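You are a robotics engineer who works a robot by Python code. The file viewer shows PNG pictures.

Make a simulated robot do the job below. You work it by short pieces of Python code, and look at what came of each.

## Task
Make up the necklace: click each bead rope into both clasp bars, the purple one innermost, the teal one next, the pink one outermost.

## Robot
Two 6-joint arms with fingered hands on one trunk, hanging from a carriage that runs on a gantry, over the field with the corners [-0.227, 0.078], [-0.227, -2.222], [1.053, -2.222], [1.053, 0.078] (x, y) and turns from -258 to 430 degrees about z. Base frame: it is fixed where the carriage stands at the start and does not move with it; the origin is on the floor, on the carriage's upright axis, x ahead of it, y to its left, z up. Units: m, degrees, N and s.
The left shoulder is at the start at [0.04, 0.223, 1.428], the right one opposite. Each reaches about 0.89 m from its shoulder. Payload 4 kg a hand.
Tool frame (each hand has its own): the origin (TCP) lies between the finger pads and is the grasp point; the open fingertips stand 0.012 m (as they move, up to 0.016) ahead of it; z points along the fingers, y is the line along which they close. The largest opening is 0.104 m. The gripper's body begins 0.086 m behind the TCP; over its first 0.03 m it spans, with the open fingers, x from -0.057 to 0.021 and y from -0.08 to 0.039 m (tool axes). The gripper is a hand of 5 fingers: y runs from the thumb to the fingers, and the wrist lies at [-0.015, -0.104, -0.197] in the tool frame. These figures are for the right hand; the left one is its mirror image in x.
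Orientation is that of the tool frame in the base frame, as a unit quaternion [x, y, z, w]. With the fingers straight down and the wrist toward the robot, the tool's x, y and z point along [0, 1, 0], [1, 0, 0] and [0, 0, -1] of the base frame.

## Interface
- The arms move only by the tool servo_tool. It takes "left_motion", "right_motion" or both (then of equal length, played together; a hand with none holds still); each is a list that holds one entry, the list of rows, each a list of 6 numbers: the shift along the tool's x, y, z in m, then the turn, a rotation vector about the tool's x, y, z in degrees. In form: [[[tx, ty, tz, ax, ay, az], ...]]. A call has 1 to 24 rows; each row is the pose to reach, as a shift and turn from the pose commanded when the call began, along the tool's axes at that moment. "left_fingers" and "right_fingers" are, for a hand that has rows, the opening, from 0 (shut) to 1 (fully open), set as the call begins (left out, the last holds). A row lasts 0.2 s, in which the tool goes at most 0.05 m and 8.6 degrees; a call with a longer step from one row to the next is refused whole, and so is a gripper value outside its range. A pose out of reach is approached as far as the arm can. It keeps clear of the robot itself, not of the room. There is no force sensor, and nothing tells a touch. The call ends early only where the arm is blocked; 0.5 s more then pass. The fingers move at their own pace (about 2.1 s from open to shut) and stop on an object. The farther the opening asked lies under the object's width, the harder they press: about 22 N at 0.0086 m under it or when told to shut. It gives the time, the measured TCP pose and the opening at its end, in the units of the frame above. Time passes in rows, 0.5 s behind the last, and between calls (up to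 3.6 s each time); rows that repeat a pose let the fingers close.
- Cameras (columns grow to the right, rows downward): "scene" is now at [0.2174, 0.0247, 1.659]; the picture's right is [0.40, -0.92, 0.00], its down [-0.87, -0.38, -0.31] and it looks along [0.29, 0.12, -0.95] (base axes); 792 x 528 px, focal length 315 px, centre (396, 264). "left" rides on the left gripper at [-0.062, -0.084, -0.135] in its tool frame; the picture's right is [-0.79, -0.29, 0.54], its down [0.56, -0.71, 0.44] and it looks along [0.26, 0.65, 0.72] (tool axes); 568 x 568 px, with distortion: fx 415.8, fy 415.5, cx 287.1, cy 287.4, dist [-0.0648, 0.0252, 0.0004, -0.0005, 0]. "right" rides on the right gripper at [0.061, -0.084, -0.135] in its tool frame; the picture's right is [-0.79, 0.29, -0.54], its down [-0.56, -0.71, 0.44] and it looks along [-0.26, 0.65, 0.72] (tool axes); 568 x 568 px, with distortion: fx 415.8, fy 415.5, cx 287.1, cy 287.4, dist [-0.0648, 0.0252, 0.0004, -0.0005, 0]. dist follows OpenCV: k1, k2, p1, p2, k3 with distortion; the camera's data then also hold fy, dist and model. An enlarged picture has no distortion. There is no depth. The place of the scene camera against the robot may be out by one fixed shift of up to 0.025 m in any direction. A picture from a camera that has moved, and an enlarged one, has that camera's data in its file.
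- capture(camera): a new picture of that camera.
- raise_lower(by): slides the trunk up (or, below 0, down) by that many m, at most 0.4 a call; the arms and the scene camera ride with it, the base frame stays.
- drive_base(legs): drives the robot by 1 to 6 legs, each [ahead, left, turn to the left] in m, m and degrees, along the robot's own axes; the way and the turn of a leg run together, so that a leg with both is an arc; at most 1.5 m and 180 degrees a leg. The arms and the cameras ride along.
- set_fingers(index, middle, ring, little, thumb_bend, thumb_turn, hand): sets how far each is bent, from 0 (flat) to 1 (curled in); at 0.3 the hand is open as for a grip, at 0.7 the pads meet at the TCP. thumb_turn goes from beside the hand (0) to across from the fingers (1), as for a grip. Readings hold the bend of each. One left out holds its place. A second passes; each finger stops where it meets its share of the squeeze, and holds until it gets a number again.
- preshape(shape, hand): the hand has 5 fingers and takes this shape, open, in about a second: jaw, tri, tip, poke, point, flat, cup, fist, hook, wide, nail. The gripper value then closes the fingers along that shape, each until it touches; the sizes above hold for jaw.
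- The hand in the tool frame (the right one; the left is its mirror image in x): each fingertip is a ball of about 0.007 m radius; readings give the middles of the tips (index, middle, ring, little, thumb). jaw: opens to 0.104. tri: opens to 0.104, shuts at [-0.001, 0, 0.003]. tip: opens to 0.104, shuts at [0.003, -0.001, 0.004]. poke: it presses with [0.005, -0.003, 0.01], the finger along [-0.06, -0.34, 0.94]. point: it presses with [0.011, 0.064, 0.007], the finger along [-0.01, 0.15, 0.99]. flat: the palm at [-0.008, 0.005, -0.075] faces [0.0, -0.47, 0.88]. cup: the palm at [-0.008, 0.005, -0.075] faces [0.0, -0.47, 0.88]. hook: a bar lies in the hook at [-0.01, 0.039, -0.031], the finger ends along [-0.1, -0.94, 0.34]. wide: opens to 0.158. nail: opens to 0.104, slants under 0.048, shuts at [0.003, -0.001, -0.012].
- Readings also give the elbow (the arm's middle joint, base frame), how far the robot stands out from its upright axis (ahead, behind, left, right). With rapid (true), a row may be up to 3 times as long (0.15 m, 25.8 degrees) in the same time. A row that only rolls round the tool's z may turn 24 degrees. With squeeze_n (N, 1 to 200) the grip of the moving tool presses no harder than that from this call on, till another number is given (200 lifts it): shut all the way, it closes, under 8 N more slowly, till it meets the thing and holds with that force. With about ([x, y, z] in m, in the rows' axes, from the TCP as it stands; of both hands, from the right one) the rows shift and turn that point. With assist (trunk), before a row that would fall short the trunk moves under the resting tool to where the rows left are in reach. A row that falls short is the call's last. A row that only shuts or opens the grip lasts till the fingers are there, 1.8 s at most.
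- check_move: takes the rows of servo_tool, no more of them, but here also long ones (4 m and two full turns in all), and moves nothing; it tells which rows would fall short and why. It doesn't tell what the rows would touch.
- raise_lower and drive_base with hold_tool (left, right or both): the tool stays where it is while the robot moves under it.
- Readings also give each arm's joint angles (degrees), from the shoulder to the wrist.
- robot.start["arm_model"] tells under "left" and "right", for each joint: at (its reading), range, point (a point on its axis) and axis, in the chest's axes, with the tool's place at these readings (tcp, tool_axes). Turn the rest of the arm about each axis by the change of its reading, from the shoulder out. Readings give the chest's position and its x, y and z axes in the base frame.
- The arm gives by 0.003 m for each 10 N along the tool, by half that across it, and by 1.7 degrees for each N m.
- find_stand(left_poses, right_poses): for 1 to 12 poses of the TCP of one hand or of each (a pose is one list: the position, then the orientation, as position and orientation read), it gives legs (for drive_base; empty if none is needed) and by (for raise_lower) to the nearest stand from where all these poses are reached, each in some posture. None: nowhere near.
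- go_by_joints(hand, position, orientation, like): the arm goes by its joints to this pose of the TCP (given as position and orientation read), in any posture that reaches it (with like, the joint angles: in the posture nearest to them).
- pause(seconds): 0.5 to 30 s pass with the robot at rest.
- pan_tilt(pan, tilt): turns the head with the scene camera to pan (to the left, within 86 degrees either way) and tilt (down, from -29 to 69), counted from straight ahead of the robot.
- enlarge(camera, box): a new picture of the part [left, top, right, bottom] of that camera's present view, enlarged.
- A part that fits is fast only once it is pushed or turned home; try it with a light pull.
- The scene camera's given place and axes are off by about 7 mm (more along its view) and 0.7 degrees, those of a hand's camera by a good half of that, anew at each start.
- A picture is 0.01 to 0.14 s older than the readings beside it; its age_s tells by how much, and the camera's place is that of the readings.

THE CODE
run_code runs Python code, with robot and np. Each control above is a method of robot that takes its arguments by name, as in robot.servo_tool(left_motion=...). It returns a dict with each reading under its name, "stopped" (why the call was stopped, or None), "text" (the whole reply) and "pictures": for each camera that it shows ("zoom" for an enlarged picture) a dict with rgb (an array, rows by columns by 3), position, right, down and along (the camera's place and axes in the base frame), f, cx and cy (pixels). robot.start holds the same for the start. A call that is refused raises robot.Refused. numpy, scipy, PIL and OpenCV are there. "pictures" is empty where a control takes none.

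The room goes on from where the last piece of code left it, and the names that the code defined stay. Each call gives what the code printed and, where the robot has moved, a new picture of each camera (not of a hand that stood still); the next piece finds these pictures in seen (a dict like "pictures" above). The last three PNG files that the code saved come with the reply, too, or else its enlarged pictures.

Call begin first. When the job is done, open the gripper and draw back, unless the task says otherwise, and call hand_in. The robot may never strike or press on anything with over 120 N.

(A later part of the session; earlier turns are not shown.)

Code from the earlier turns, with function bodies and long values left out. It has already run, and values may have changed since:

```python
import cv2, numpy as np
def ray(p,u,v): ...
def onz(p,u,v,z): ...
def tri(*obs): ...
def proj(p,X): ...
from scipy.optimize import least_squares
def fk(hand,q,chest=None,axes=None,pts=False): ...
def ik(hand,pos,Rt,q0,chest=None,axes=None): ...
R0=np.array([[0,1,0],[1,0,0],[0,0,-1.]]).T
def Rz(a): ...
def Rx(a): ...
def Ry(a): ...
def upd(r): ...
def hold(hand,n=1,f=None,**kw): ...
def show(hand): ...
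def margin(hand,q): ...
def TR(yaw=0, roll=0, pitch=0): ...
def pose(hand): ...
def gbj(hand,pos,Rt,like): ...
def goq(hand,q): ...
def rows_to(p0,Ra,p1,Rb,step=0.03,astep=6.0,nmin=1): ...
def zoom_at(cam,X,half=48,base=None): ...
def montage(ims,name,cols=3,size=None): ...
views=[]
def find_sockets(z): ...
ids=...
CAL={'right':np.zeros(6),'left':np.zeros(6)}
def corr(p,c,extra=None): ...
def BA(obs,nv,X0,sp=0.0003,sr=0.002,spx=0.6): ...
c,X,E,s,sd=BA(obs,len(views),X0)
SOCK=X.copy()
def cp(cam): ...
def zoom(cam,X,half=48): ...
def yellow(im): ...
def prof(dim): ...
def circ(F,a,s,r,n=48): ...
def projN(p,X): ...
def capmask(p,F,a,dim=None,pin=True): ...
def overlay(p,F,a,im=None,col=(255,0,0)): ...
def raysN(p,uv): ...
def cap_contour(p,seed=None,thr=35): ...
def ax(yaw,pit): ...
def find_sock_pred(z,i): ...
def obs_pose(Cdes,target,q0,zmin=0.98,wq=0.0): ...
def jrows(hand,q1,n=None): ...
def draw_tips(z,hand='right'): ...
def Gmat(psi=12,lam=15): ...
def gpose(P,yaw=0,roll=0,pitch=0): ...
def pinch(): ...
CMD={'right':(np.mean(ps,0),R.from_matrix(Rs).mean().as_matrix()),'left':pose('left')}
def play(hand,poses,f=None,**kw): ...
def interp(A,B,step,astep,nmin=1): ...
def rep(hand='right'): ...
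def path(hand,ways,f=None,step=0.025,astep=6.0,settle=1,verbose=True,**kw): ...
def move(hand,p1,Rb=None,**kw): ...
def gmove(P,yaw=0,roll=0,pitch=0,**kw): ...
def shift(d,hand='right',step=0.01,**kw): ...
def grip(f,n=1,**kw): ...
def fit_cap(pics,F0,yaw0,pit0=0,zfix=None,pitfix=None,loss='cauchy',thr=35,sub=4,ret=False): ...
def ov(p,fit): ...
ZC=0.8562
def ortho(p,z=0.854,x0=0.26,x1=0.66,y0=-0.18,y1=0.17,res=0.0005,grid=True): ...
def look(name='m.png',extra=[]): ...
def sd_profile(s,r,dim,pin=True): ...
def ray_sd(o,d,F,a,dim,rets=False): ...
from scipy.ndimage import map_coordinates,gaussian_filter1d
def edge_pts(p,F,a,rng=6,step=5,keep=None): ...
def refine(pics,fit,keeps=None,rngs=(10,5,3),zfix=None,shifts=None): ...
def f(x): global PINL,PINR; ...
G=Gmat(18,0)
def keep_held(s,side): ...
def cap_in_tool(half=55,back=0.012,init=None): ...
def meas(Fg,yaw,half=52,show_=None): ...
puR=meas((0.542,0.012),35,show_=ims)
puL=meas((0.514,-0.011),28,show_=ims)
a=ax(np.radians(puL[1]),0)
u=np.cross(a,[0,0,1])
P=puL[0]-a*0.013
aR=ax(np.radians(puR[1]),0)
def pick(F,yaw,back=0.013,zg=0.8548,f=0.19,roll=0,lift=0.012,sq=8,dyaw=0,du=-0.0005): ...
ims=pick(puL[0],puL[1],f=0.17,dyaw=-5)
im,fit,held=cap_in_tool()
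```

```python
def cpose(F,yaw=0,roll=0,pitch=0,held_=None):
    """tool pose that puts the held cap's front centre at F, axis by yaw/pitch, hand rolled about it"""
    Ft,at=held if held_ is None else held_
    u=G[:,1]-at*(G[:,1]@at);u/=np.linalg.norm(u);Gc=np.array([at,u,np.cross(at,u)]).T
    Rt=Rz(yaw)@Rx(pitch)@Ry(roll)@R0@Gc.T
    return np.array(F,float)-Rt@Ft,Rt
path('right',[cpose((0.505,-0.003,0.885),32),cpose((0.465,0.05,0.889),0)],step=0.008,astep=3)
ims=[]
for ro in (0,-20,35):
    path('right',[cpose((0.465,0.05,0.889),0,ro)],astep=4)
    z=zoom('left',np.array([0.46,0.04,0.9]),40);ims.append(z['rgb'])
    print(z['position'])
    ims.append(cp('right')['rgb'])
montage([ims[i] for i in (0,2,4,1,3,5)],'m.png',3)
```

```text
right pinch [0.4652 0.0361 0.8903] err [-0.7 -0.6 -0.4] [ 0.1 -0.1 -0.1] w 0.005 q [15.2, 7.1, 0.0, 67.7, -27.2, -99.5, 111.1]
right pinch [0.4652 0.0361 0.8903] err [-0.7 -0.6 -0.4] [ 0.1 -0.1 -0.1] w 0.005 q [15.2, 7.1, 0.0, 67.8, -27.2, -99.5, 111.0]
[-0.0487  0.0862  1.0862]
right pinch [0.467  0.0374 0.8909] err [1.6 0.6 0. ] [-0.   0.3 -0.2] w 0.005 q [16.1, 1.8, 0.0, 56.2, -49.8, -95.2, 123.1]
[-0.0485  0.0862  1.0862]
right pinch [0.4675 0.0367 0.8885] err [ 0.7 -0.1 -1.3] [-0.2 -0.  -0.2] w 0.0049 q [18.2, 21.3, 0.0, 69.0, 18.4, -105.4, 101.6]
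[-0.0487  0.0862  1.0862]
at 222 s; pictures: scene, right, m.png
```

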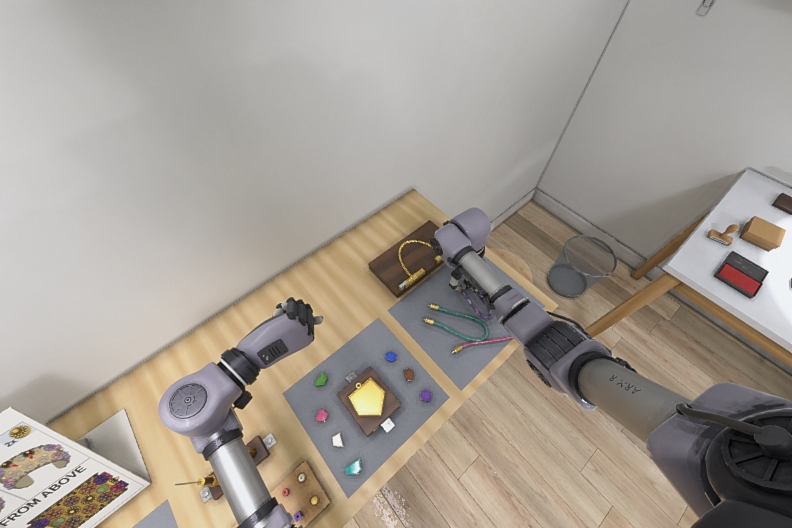

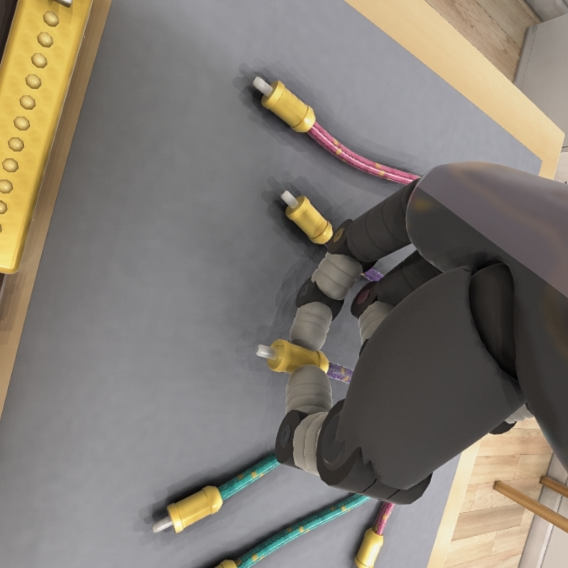

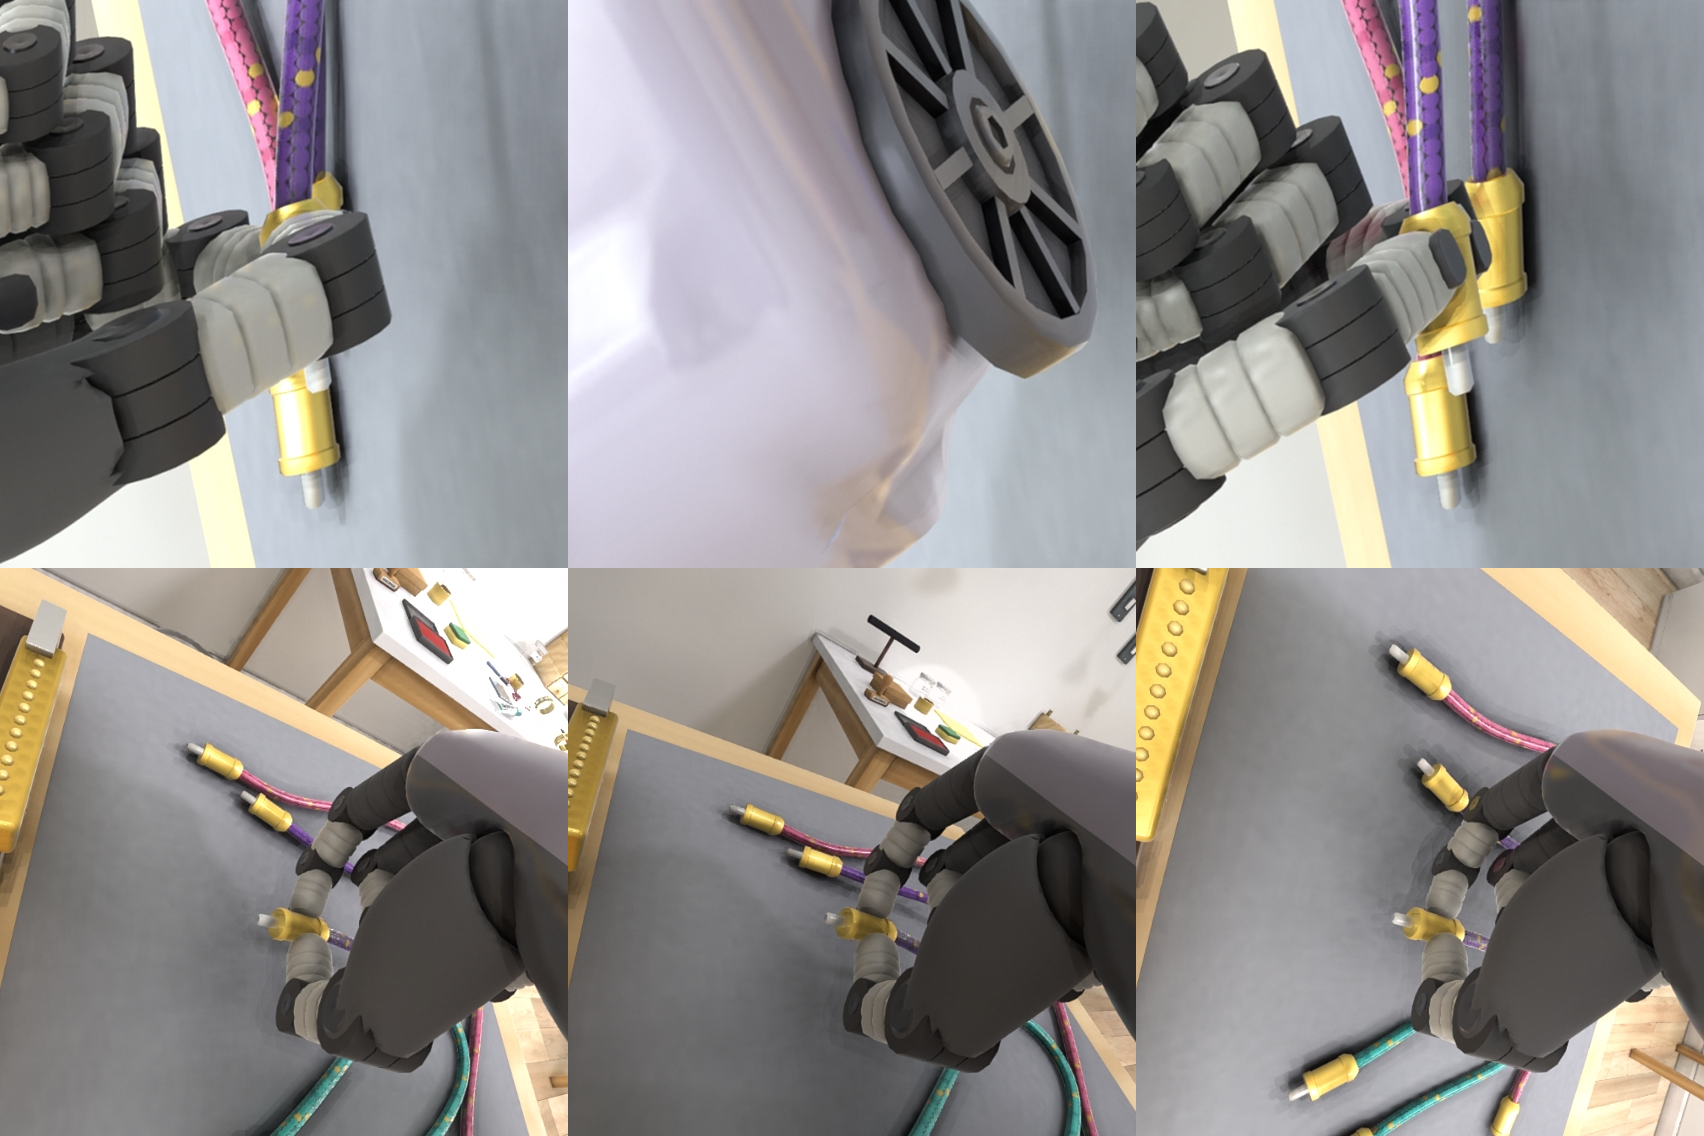

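```python
path('right',[cpose((0.465,0.05,0.889),0,0)],astep=5)
im,fit,held=cap_in_tool(init=held)
path('right',[cpose((0.462,0.045,0.875),12,0),cpose((0.462,0.045,0.8565),12,0)],step=0.005)
grip(0.2,5)
shift((0,0,0.05),step=0.012)
gmove((0.62,-0.03,0.98),50)
look(extra=[cp('right')])
```

```text
right pinch [0.4666 0.0374 0.8897] err [ 0.7  0.6 -0.9] [-0.2  0.   0. ] w 0.0049 q [15.5, 7.1, 0.0, 67.3, -27.2, -99.5, 110.9]
cap front in grasp frame (a,u,down) mm [12.52 -1.75  0.62] yaw 1.3 pitch up 5.6 res 0.27 world [0.4665 0.05   0.8886] [-6.2  3.1]
right pinch [0.4668 0.0319 0.8578] err [ 0.7 -1.2 -0.5] [-0.   0.1 -0.5] w 0.0049 q [11.2, 6.5, 0.0, 66.4, -31.6, -87.5, 98.1]
right pinch [0.4669 0.0315 0.8574] err [ 0.8 -1.6 -0.9] [-0.   0.1 -0.5] w 0.0218 q [11.1, 6.5, 0.0, 66.4, -31.6, -87.4, 98.1]
  tips [[7.0, 16.4, -12.0], [-0.1, -18.2, -13.0]]
right pinch [0.4657 0.033  0.9083] err [-0.4 -0.1 -0. ] [-0.   0.1 -0.5] w 0.0218 q [10.2, 7.3, 0.0, 76.9, -30.9, -95.5, 93.0]
right pinch [ 0.6204 -0.031   0.9804] err [ 0.3 -1.   0.4] [ 0.   0.3 -0.3] w 0.0218 q [-25.9, 55.3, 0.0, 104.1, 12.2, -64.0, 84.9]
at 234 s; pictures: scene, right, m.png
```

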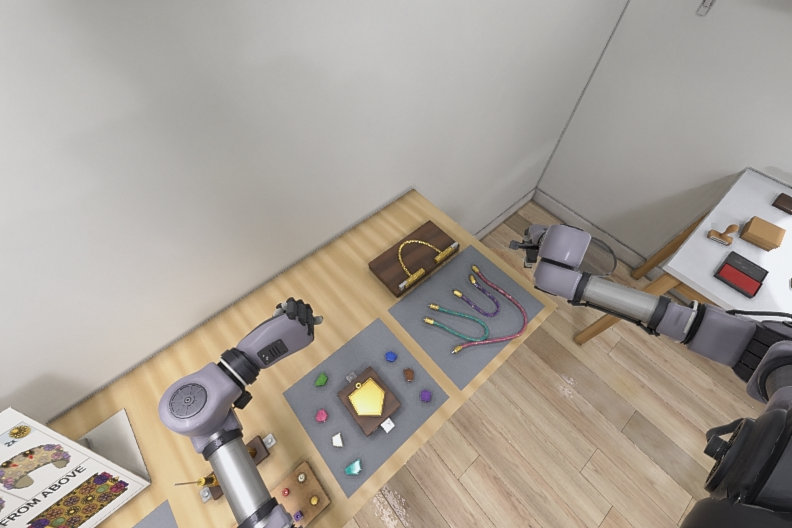

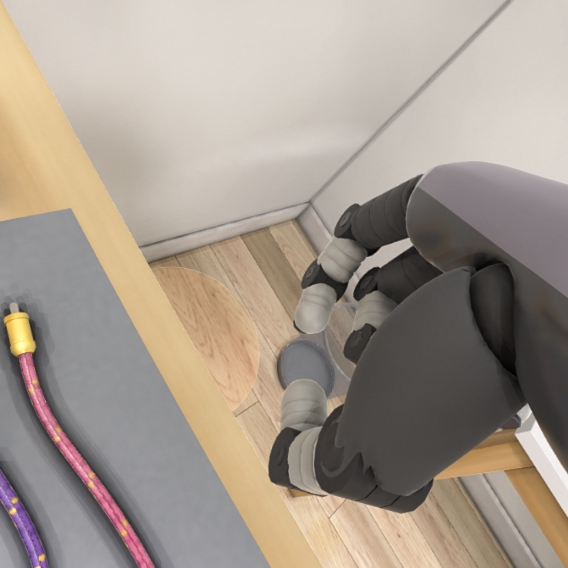

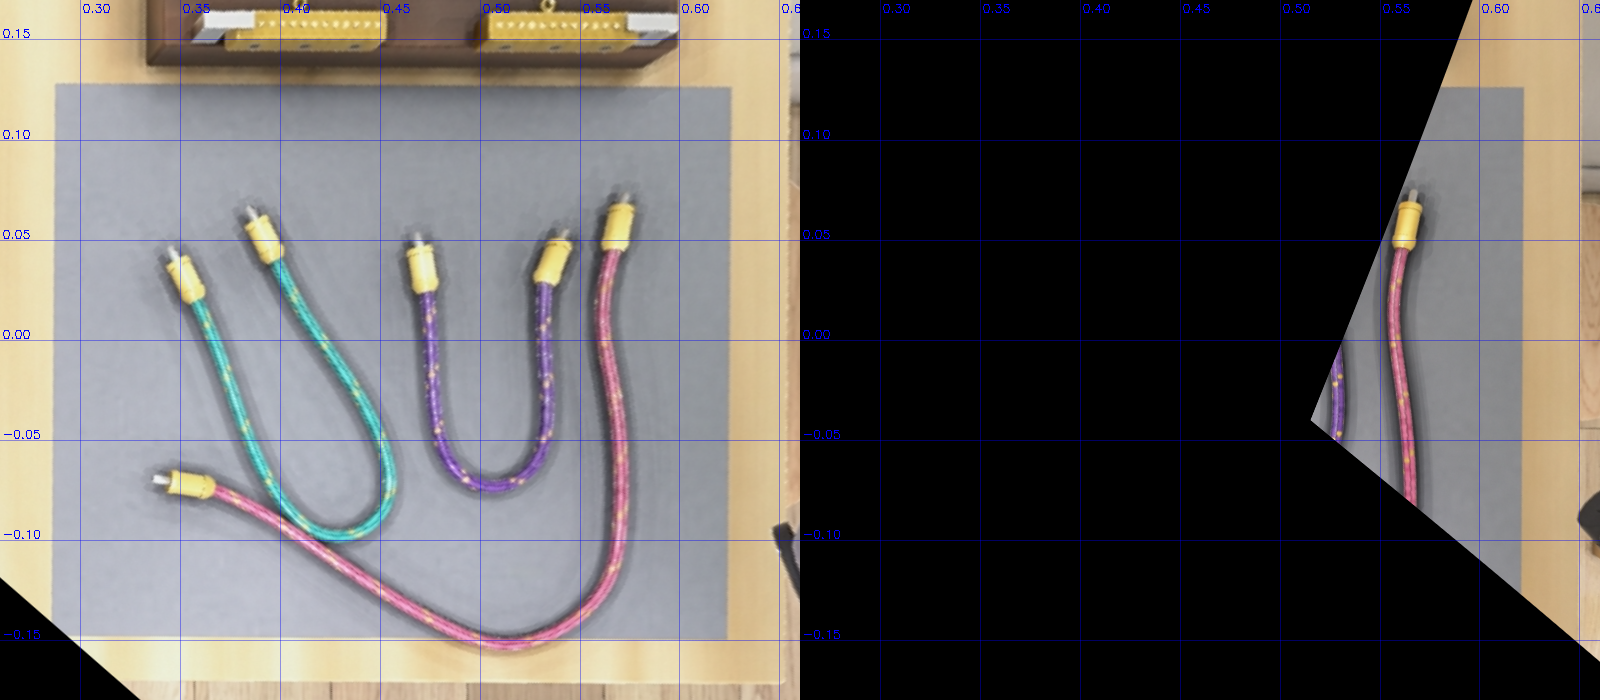

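```python
VZ=[{k:corr(v[k],c,E[i]) for k in 'LR'} for i,v in enumerate(views[:8])]
k_=568/420
print(tri((VZ[2]['R'],70*k_,188*k_),(VZ[3]['R'],122*k_,70*k_),(VZ[0]['R'],101*k_,98*k_)))
print(tri((VZ[2]['R'],242*k_,196*k_),(VZ[3]['R'],290*k_,238*k_),(VZ[0]['R'],270*k_,205*k_)))
print(tri((VZ[2]['L'],40*k_,184*k_),(VZ[3]['L'],148*k_,115*k_),(VZ[0]['L'],130*k_,115*k_)))
print(tri((VZ[2]['L'],316*k_,195*k_),(VZ[3]['L'],319*k_,288*k_),(VZ[0]['L'],330*k_,243*k_)))
ex=SOCK[5]-SOCK[0];ex[2]=0;ex/=np.linalg.norm(ex);ey=np.cross([0,0,1],ex);ez=np.array([0,0,1.]);RB=np.array([ex,ey,ez]).T
BYAW=np.degrees(np.arctan2(ex[1],ex[0]));print(BYAW)
BC=[SOCK[:3].mean(0),SOCK[3:].mean(0)]
BD=np.array([0.036,0.0003,0.014,0.008,0.008,0.0015]) # half length, front y, back y, down, up, rounding
sph=np.array([[np.cos(t)*np.cos(p_),np.sin(t)*np.cos(p_),np.sin(p_)] for t in np.linspace(0,2*np.pi,24,endpoint=False) for p_ in np.linspace(-1.45,1.45,11)])
def bar_hull(p,b,bd=None,dX=np.zeros(3)):
    L,y0,y1,zd,zu,r=BD if bd is None else bd
    C=np.array([[x,y,z] for x in(-L+r,L-r) for y in (y0+r,y1-r) for z in (-zd+r,zu-r)])
    P=(C[:,None]+r*sph[None]).reshape(-1,3)@RB.T+BC[b]+dX
    return cv2.convexHull(projN(p,P).astype(np.float32))[:,0].astype(float)
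def draw_bar(p,b,im=None,dX=np.zeros(3),col=(255,0,0)):
    im=p['rgb'].copy() if im is None else im
    cv2.polylines(im,[((bar_hull(p,b,None,dX)-.5)*16).astype(np.int32)],True,col,1,cv2.LINE_8,4)
    for i in range(3*b,3*b+3):
        cv2.polylines(im,[((projN(p,circ(SOCK[i]+dX,ey,0,0.0031))-.5)*16).astype(np.int32)],True,col,1,cv2.LINE_8,4)
    return im
montage([draw_bar(VZ[i][k],'LR'.index(k)) for i,k in((0,'L'),(2,'R'),(3,'L'),(3,'R'),(7,'R'),(5,'L'))],'m.png',3)
```

```text
(array([0.4821, 0.1411, 0.8969]), [0.0001, 0.0002, 0.0001])
(array([0.5371, 0.1405, 0.8977]), [0.0003, 0.0001, 0.0003])
(array([0.369 , 0.1416, 0.8972]), [0.0001, 0.0001, 0.0001])
(array([0.4241, 0.1413, 0.8972]), [0.0001, 0.0001, 0.0])
-0.22875799084874776
at 234 s; pictures: m.png
```

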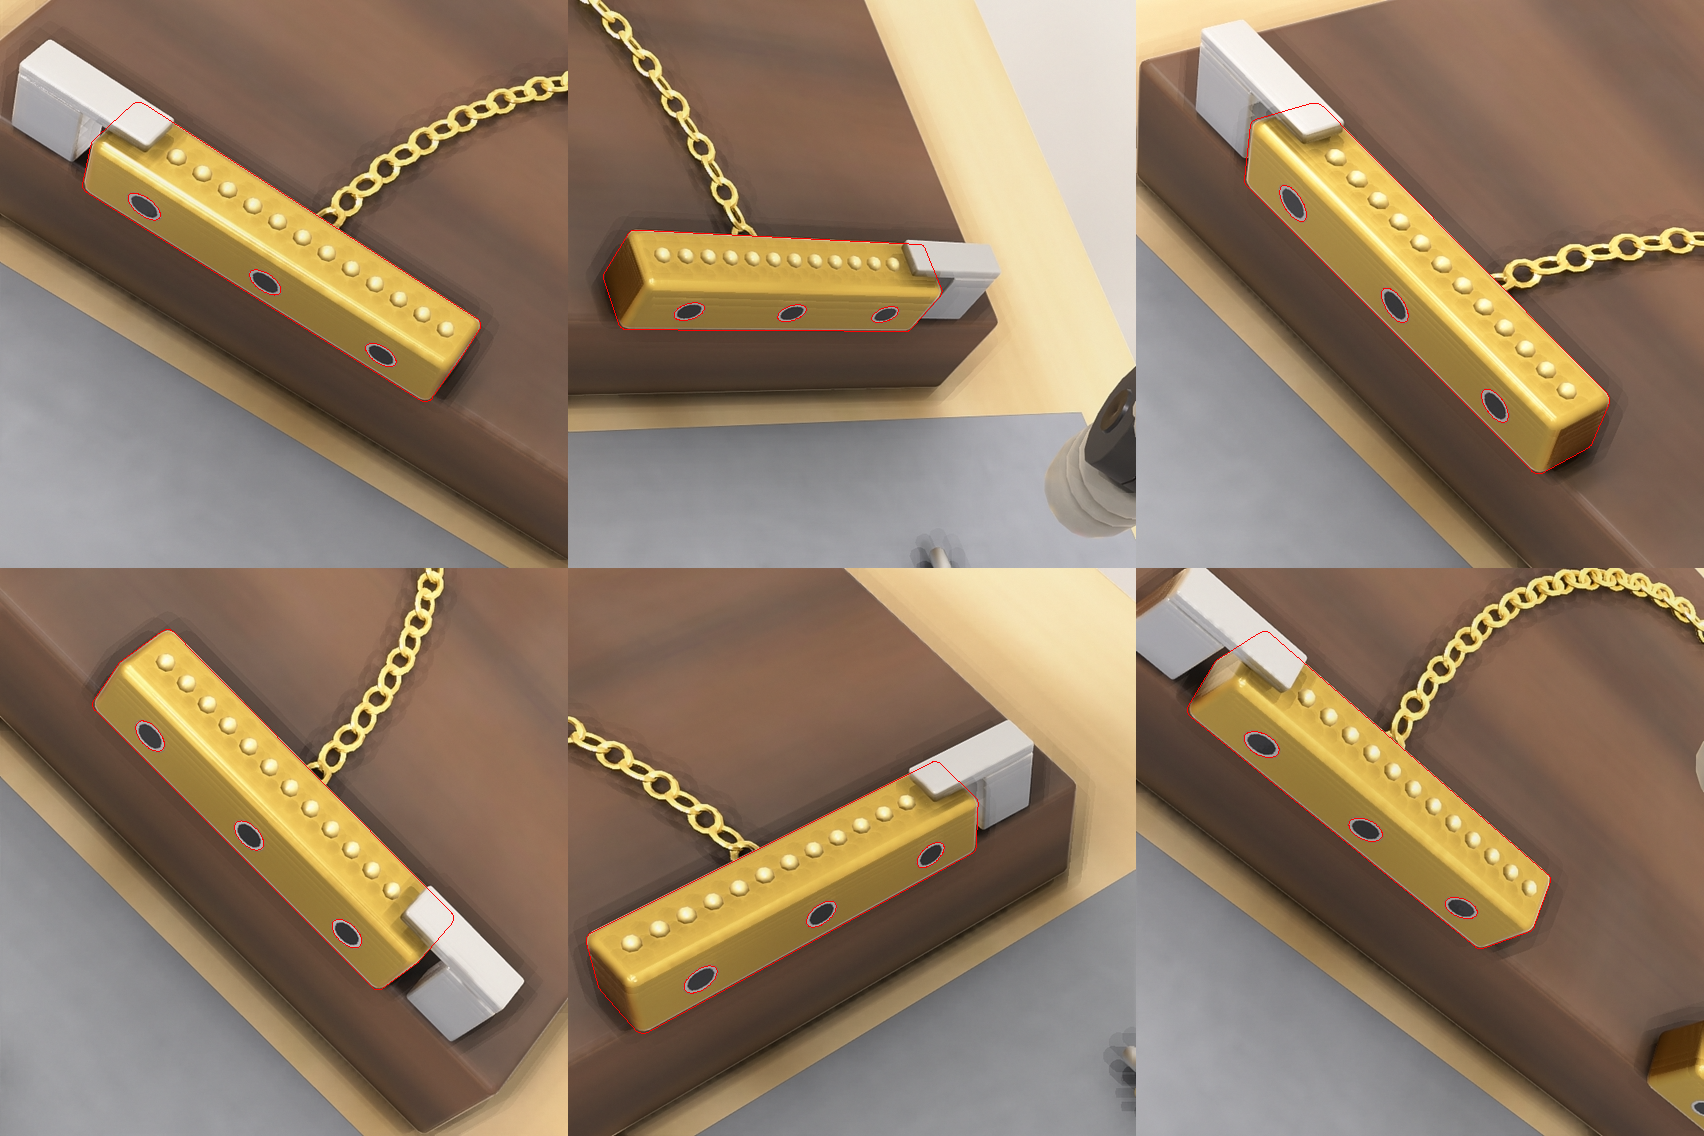

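```python
BD=np.array([0.036,0.0002,0.0141,0.008,0.008,0.0015])
DOTS=[np.array([SOCK[0]+ex*0.005*k+ey*0.0072+ez*0.0082 for k in range(12)]),np.array([SOCK[5]-ex*0.005*k+ey*0.0072+ez*0.0082 for k in range(12)])]
def bar_samples(p,b,dX,dots=True):
    L,y0,y1,zd,zu,r=BD
    C=np.array([[x,y,z] for x in(-L+r,L-r) for y in (y0+r,y1-r) for z in (-zd+r,zu-r)])
    P=(C[:,None]+r*sph[None]).reshape(-1,3)@RB.T+BC[b]+dX
    uv=projN(p,P);h=cv2.convexHull(uv.astype(np.float32),returnPoints=False)[:,0]
    X=[];N=[]
    for i,j in zip(h,np.roll(h,-1)):
        l=np.linalg.norm(uv[j]-uv[i])
        if l<12: continue
        t=(uv[j]-uv[i])/l
        for s_ in np.arange(3,l-2,5 if l<200 else 9)/l:
            Q=P[i]+(P[j]-P[i])*s_;q=(Q-BC[b]-dX)@RB
            if q[0]*(1 if b else -1)>0.027 and q[1]>0.002: continue
            X.append(Q);N.append([t[1],-t[0]])
    nh=len(X)
    if dots:
        for D in DOTS[b]+dX:
            v=D-p['position'];v/=np.linalg.norm(v);u0=projN(p,D[None])[0]
            for Q in circ(D,v,0,0.00148,10):
                if Q[2]<D[2]-0.0004: continue
                n=projN(p,Q[None])[0]-u0;X.append(Q);N.append(n/np.linalg.norm(n))
    return np.array(X),np.array(N),nh
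def bar_offset(p,b,dX=None,rngs=(16,8,4,3),dots=True,prior=0.002,dbg=False):
    dX=np.zeros(3) if dX is None else np.array(dX,float)
    lab=cv2.cvtColor(cv2.GaussianBlur(p['rgb'],(0,0),0.8),cv2.COLOR_RGB2LAB).astype(float);H,W=lab.shape[:2]
    for it,rng in enumerate(rngs):
        X,N,nh=bar_samples(p,b,dX,dots and rng<=8);uv=projN(p,X)
        ok=(uv>rng+3).all(1)&(uv[:,0]<W-rng-3)&(uv[:,1]<H-rng-3);X,N,uv=X[ok],N[ok],uv[ok]
        k=np.arange(-rng-1,rng+1.01,0.25);Q=uv[:,None,:]-0.5+k[None,:,None]*N[:,None,:]
        V=np.stack([map_coordinates(lab[...,i],[Q[...,1],Q[...,0]],order=1,mode='nearest') for i in range(3)],-1)*np.array([0.6,1,1.3])
        g=np.linalg.norm(V[:,8:]-V[:,:-8],axis=-1);kk=k[4:-4]
        j=(g*np.exp(-0.5*(kk/rng)**2)).argmax(1);ok=g[np.arange(len(j)),j]>8
        T=(uv+kk[j][:,None]*N)[ok];X=X[ok]-dX;N=N[ok]
        s=least_squares(lambda d:np.r_[((projN(p,X+d)-T)*N).sum(1),d/prior],dX,loss='cauchy',f_scale=max(0.8,rng/4),x_scale=0.001);dX=s.x
    if dbg: return dX,T,float(np.median(abs(s.fun[:-3])))
    return dX
def locked(p,b,**kw):
    dX,T,res=bar_offset(p,b,dbg=True,**kw);q=dict(p);q['position']=p['position']-dX;q['dX']=dX;q['T']=T;q['res']=res;return q
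def draw_all(p,b,fit=None,sock=None):
    im=draw_bar(p,b,col=(0,255,0))
    for D in DOTS[b]:
        u,v=projN(p,D[None])[0]-.5;cv2.circle(im,(int(u*16),int(v*16)),int(16*0.0015*p['f']/((D-p['position'])@p['along'])),(0,255,0),1,cv2.LINE_8,4)
    if sock is not None:
        l=projN(p,np.array([SOCK[sock],SOCK[sock]-ey*0.035]))-.5;cv2.line(im,tuple((l[0]*16).astype(int)),tuple((l[1]*16).astype(int)),(0,200,255),1,cv2.LINE_8,4)
    if fit is not None: overlay(p,fit[0],ax(*np.radians(fit[1:3])),im)
    return im
for i,k in((0,'L'),(2,'R'),(3,'L'),(7,'R')): print(bar_offset(VZ[i][k],'LR'.index(k),dbg=True)[::2])
zl0=zoom('left',(BC[0]+BC[1])/2+[0,0.0,0],48);print(zl0['f'])
montage([draw_bar(zl0,1,draw_bar(zl0,0))],'m.png',1)
```

```text
(array([ 0.    ,  0.0007, -0.0009]), 0.25356769712801197)
(array([ 0.0014,  0.0014, -0.0018]), 0.2530052163116763)
(array([-0.0007,  0.0012, -0.0014]), 0.24888987702029905)
(array([ 0.0006,  0.0012, -0.0015]), 0.2603132432340626)
2326.6
at 234 s; pictures: m.png
```

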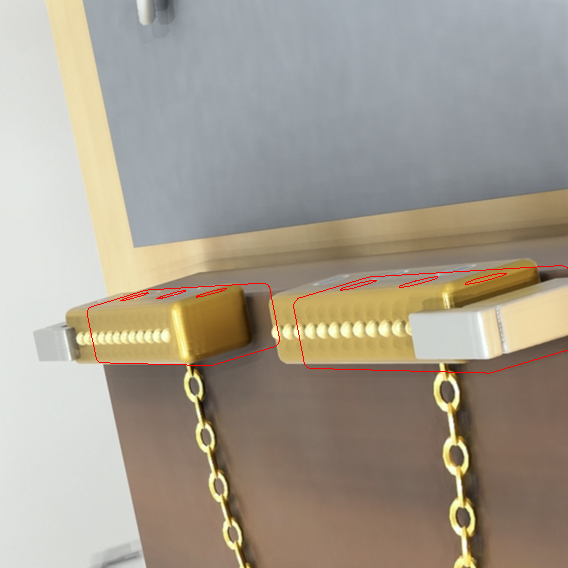

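```python
def hull_sd(p,b,T,bd):
    h=bar_hull(p,b,bd).astype(np.float32)
    return np.array([cv2.pointPolygonTest(h,(float(u),float(v)),True) for u,v in T])
Ds=[]
for i in (0,2,3,4,6,7):
    for b,k in enumerate('LR'):
        if len(ids[i][b])==3: Ds.append((VZ[i][k],b,bar_offset(VZ[i][k],b,rngs=(4,3),dots=False,prior=0.0003,dbg=True)[1]))
BD0=BD.copy()
s=least_squares(lambda x:np.r_[np.concatenate([hull_sd(p,b,T,x/1000) for p,b,T in Ds]),(x-BD0*1000)/0.5],BD0*1000,loss='cauchy',diff_step=0.01,max_nfev=15)
print(s.x,np.median(abs(s.fun)));BD=s.x/1000
for i,k in((0,'L'),(2,'R'),(3,'L'),(7,'R')): print(bar_offset(VZ[i][k],'LR'.index(k),dbg=True)[::2])
CAL['left']=np.zeros(6);zl0=zoom('left',(BC[0]+BC[1])/2,48)
sc=0.53/zl0['f'];g0=(-31*zl0['right']-8*zl0['down'])*sc
d0=bar_offset(zl0,0,g0,prior=0.01,dots=False);d1=bar_offset(zl0,1,g0,prior=0.01,dots=False);print(d0*1000,d1*1000)
montage([draw_bar(zl0,1,draw_bar(zl0,0,dX=d0),dX=d1)],'m.png',1)
```

```text
[36.0313  0.1369 14.3744  8.0555  8.2286  2.3185] 0.17435776853316765
(array([ 0.0001, -0.0002,  0.0003]), 0.24180119301568723)
(array([ 0.0001,  0.0001, -0.0001]), 0.25795750337179707)
(array([ 0.0001, -0.    ,  0.0001]), 0.19277886769243324)
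(array([ 0.0001,  0.    , -0.    ]), 0.2649274331760636)
[14.2409 -0.9943 -1.0004] [21.813   0.5389 -2.0424]
at 234 s; pictures: m.png
```

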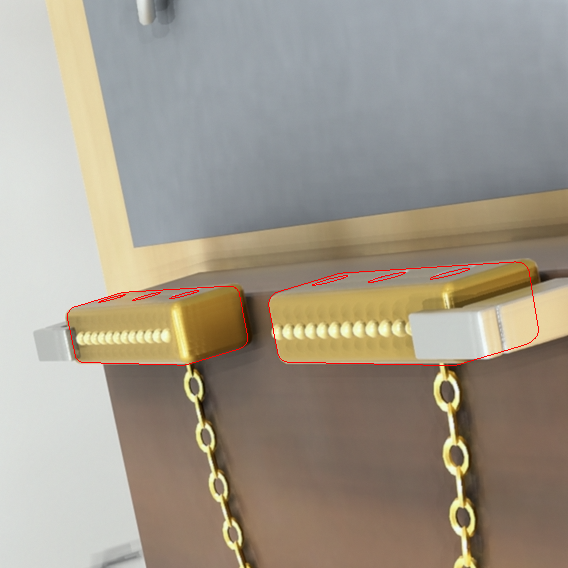

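```python
def edge_obs(p,b,rng,dots=False):
    lab=cv2.cvtColor(cv2.GaussianBlur(p['rgb'],(0,0),0.8),cv2.COLOR_RGB2LAB).astype(float);H,W=lab.shape[:2]
    X,N,nh=bar_samples(p,b,np.zeros(3),dots);uv=projN(p,X)
    ok=(uv>rng+3).all(1)&(uv[:,0]<W-rng-3)&(uv[:,1]<H-rng-3);X,N,uv=X[ok],N[ok],uv[ok]
    k=np.arange(-rng-1,rng+1.01,0.25);Q=uv[:,None,:]-0.5+k[None,:,None]*N[:,None,:]
    V=np.stack([map_coordinates(lab[...,i],[Q[...,1],Q[...,0]],order=1,mode='nearest') for i in range(3)],-1)*np.array([0.6,1,1.3])
    g=np.linalg.norm(V[:,8:]-V[:,:-8],axis=-1);kk=k[4:-4]
    j=(g*np.exp(-0.5*(kk/rng)**2)).argmax(1);ok=g[np.arange(len(j)),j]>8
    return X[ok],N[ok],(uv+kk[j][:,None]*N)[ok]
cl=np.array([0.0068,0.0018,0,0,0,0.])
for rng in (8,5,3):
    O=[edge_obs(corr(zl0,cl),b,rng) for b in (0,1)];X,N,T=[np.concatenate(a) for a in zip(*O)]
    s=least_squares(lambda c:np.r_[((projN(corr(zl0,c),X)-T)*N).sum(1)/3,c[:3]/0.004,c[3:]/0.007],cl,loss='soft_l1',x_scale=0.001);cl=s.x
    print(cl[:3]*1000,np.degrees(cl[3:]),np.median(abs(s.fun[:-6]))*3)
CAL['left']=cl.copy();zl1=zoom('left',(BC[0]+BC[1])/2,48)
im=draw_bar(zl1,1,draw_bar(zl1,0))
montage([cv2.resize(im[230:400],None,fx=3,fy=3,interpolation=cv2.INTER_CUBIC),cv2.resize(zl1['rgb'][230:400],None,fx=3,fy=3,interpolation=cv2.INTER_CUBIC)],'m.png',1)
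```

```text
[-3.7902  3.5325  2.4188] [0.3448 0.9709 0.1784] 1.0455843132927662
[-4.7001  6.5558 -2.6813] [0.5419 0.8087 0.11  ] 0.5410093581060111
[-4.5105  7.3691 -3.3003] [0.5884 0.7715 0.0328] 0.3496138762434301
at 234 s; pictures: m.png
```

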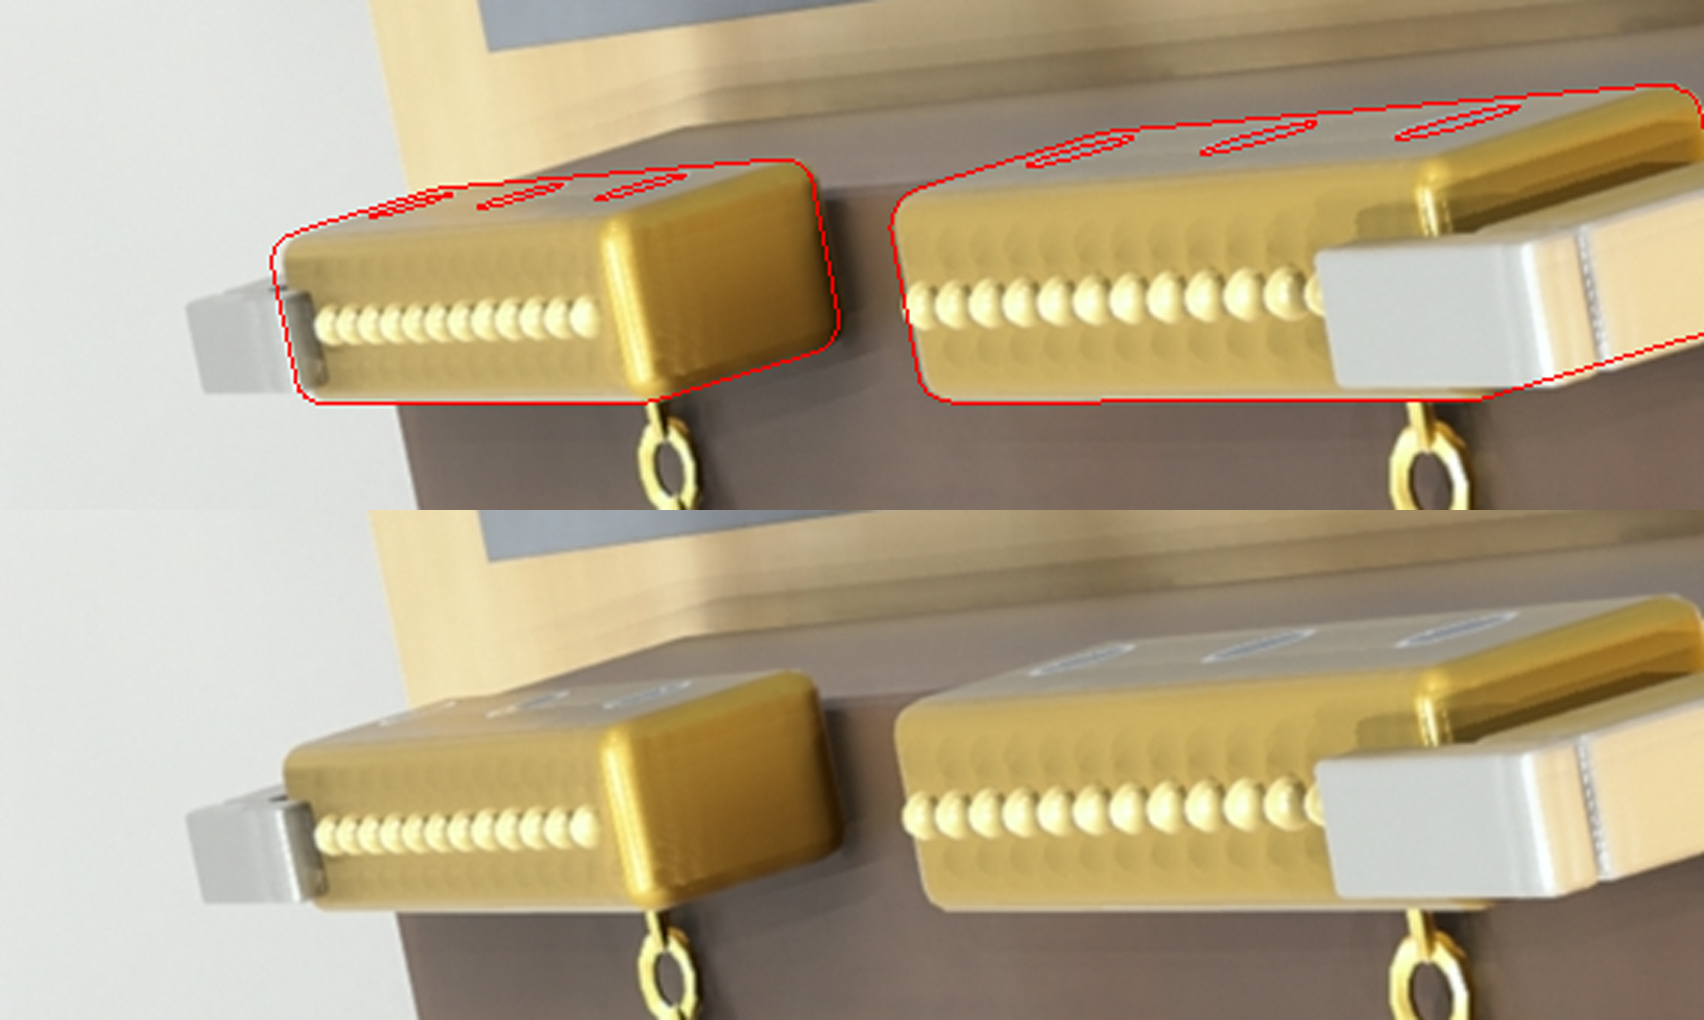

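```python
sk=np.array([(485,269),(419.3,275),(361,279.3),(215,291),(176,294.3),(139.3,297.7)])
O=[edge_obs(corr(zl0,cl),b,3) for b in (0,1)];X,N,T=[np.concatenate(a) for a in zip(*O)]
s=least_squares(lambda c:np.r_[((projN(corr(zl0,c),X)-T)*N).sum(1)/4,(projN(corr(zl0,c),SOCK)-sk).ravel()/0.5,c[:3]/0.004,c[3:]/0.007],cl,loss='soft_l1',x_scale=0.001);cl=s.x
print(cl[:3]*1000,np.degrees(cl[3:]),(projN(corr(zl0,cl),SOCK)-sk).round(1).tolist());CAL['left']=cl.copy()
zl1=corr(zl0,cl);print([bar_offset(zl1,b,rngs=(3,3),dots=False,prior=0.0003)*1000 for b in (0,1)])
G=Gmat(16,0)
gmove((0.466,0.02,0.90),5,f=0.2)
ims=[];puL=meas((0.464,0.047),5,show_=ims)
montage(ims,'m.png',1)
```

```text
[ 1.9865  6.8214 -1.803 ] [ 0.5225 -0.3156 -0.2996] [[0.1, 0.2], [-0.4, -0.6], [-1.4, -0.2], [-0.2, -0.3], [-1.0, -0.5], [-0.3, -0.8]]
[array([-0.1317, -0.0179,  0.0178]), array([-0.0256,  0.1663,  0.021 ])]
right pinch [0.4667 0.0196 0.9007] err [ 0.6 -0.4  0.7] [ 0.1  0.2 -0.6] w 0.0218 q [6.1, 7.9, 0.0, 81.3, -28.3, -93.9, 99.6]
cap (array([0.4634, 0.0449, 0.8562]), 9.411019440790598, -0.4200764205430912, 0.23)
at 236 s; pictures: scene, right, m.png
```

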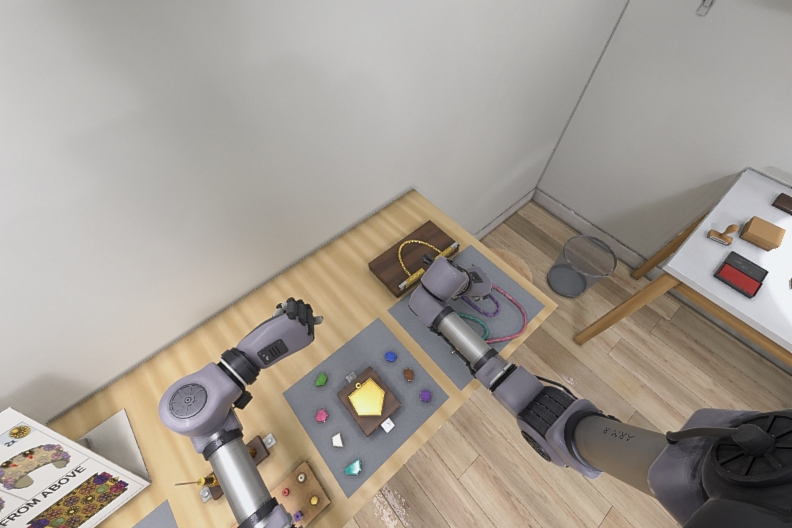

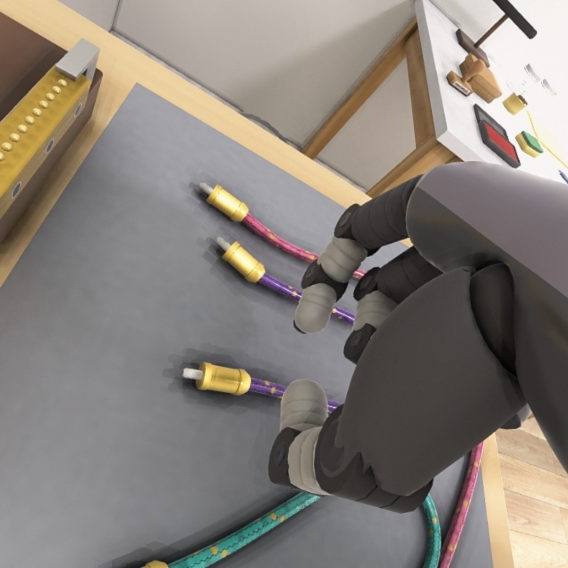

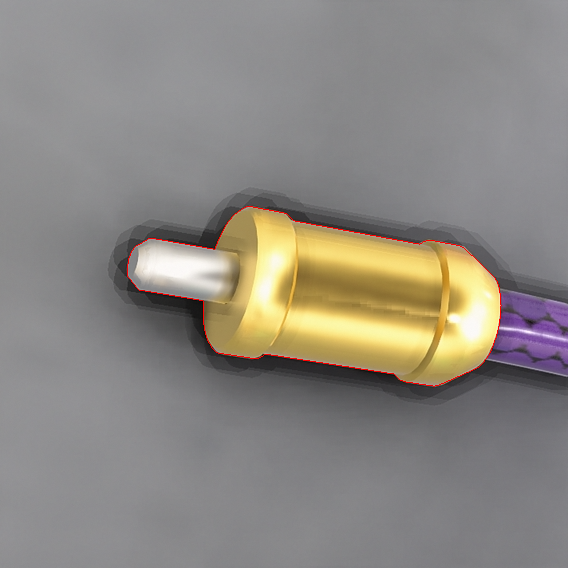

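```python
ims=pick(puL[0],puL[1],back=0.0135,sq=12)
im,fit,held=cap_in_tool();ims=[im]
ROLL=25
path('right',[cpose((0.455,0.06,0.885),6,5),cpose(SOCK[2]-ey*0.024,BYAW,ROLL)],step=0.008,astep=3,settle=3)
im,fit,held=cap_in_tool(init=held);ims.append(im)
zl_=zoom('left',SOCK[2]-ey*0.015,48);ims.append(draw_all(zl_,0,fit,2))
zr_=zoom('right',SOCK[2]-ey*0.01,95);ims.append(draw_all(zr_,0,fit,2))
montage(ims,'m.png',2)
```

```text
right pinch [0.4658 0.0322 0.858 ] err [0.7 0.7 3.2] [ 0.1  0.1 -0.2] w 0.0205 q [7.5, 7.0, 0.0, 71.4, -29.9, -83.7, 100.1]
right pinch [0.4657 0.0317 0.8558] err [0.6 0.2 1. ] [ 0.2 -0.  -0.2] w 0.0092 q [7.7, 7.0, 0.0, 71.0, -29.9, -83.5, 100.2]
  tips [[7.5, 9.2, -13.2], [-0.5, -12.9, -13.7]]
right pinch [0.4676 0.0314 0.8653] err [ 2.4 -0.1 -1.5] [ 0.   0.2 -0.2] w 0.0051 q [7.1, 7.3, 0.0, 73.7, -29.4, -85.5, 99.1]
  tips [[7.1, 7.1, -12.2], [-0.2, -11.6, -14.2]]
cap front in grasp frame (a,u,down) mm [11.4  -4.95  0.03] yaw 4.7 pitch up 1.8 res 0.23 world [0.4608 0.0419 0.8653] [13.9  1.8]
right pinch [0.4214 0.0996 0.887 ] err [ 0.6  1.3 -0.2] [ 0.1  0.  -0.4] w 0.0045 q [26.1, 10.1, 0.0, 59.5, -2.2, -98.9, 101.8]
cap front in grasp frame (a,u,down) mm [13.18 -6.22 -0.54] yaw 2.9 pitch up -5.7 res 0.45 world [0.4169 0.1133 0.8893] [ 0.9 -7.4]
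at 248 s; pictures: scene, right, m.png
```

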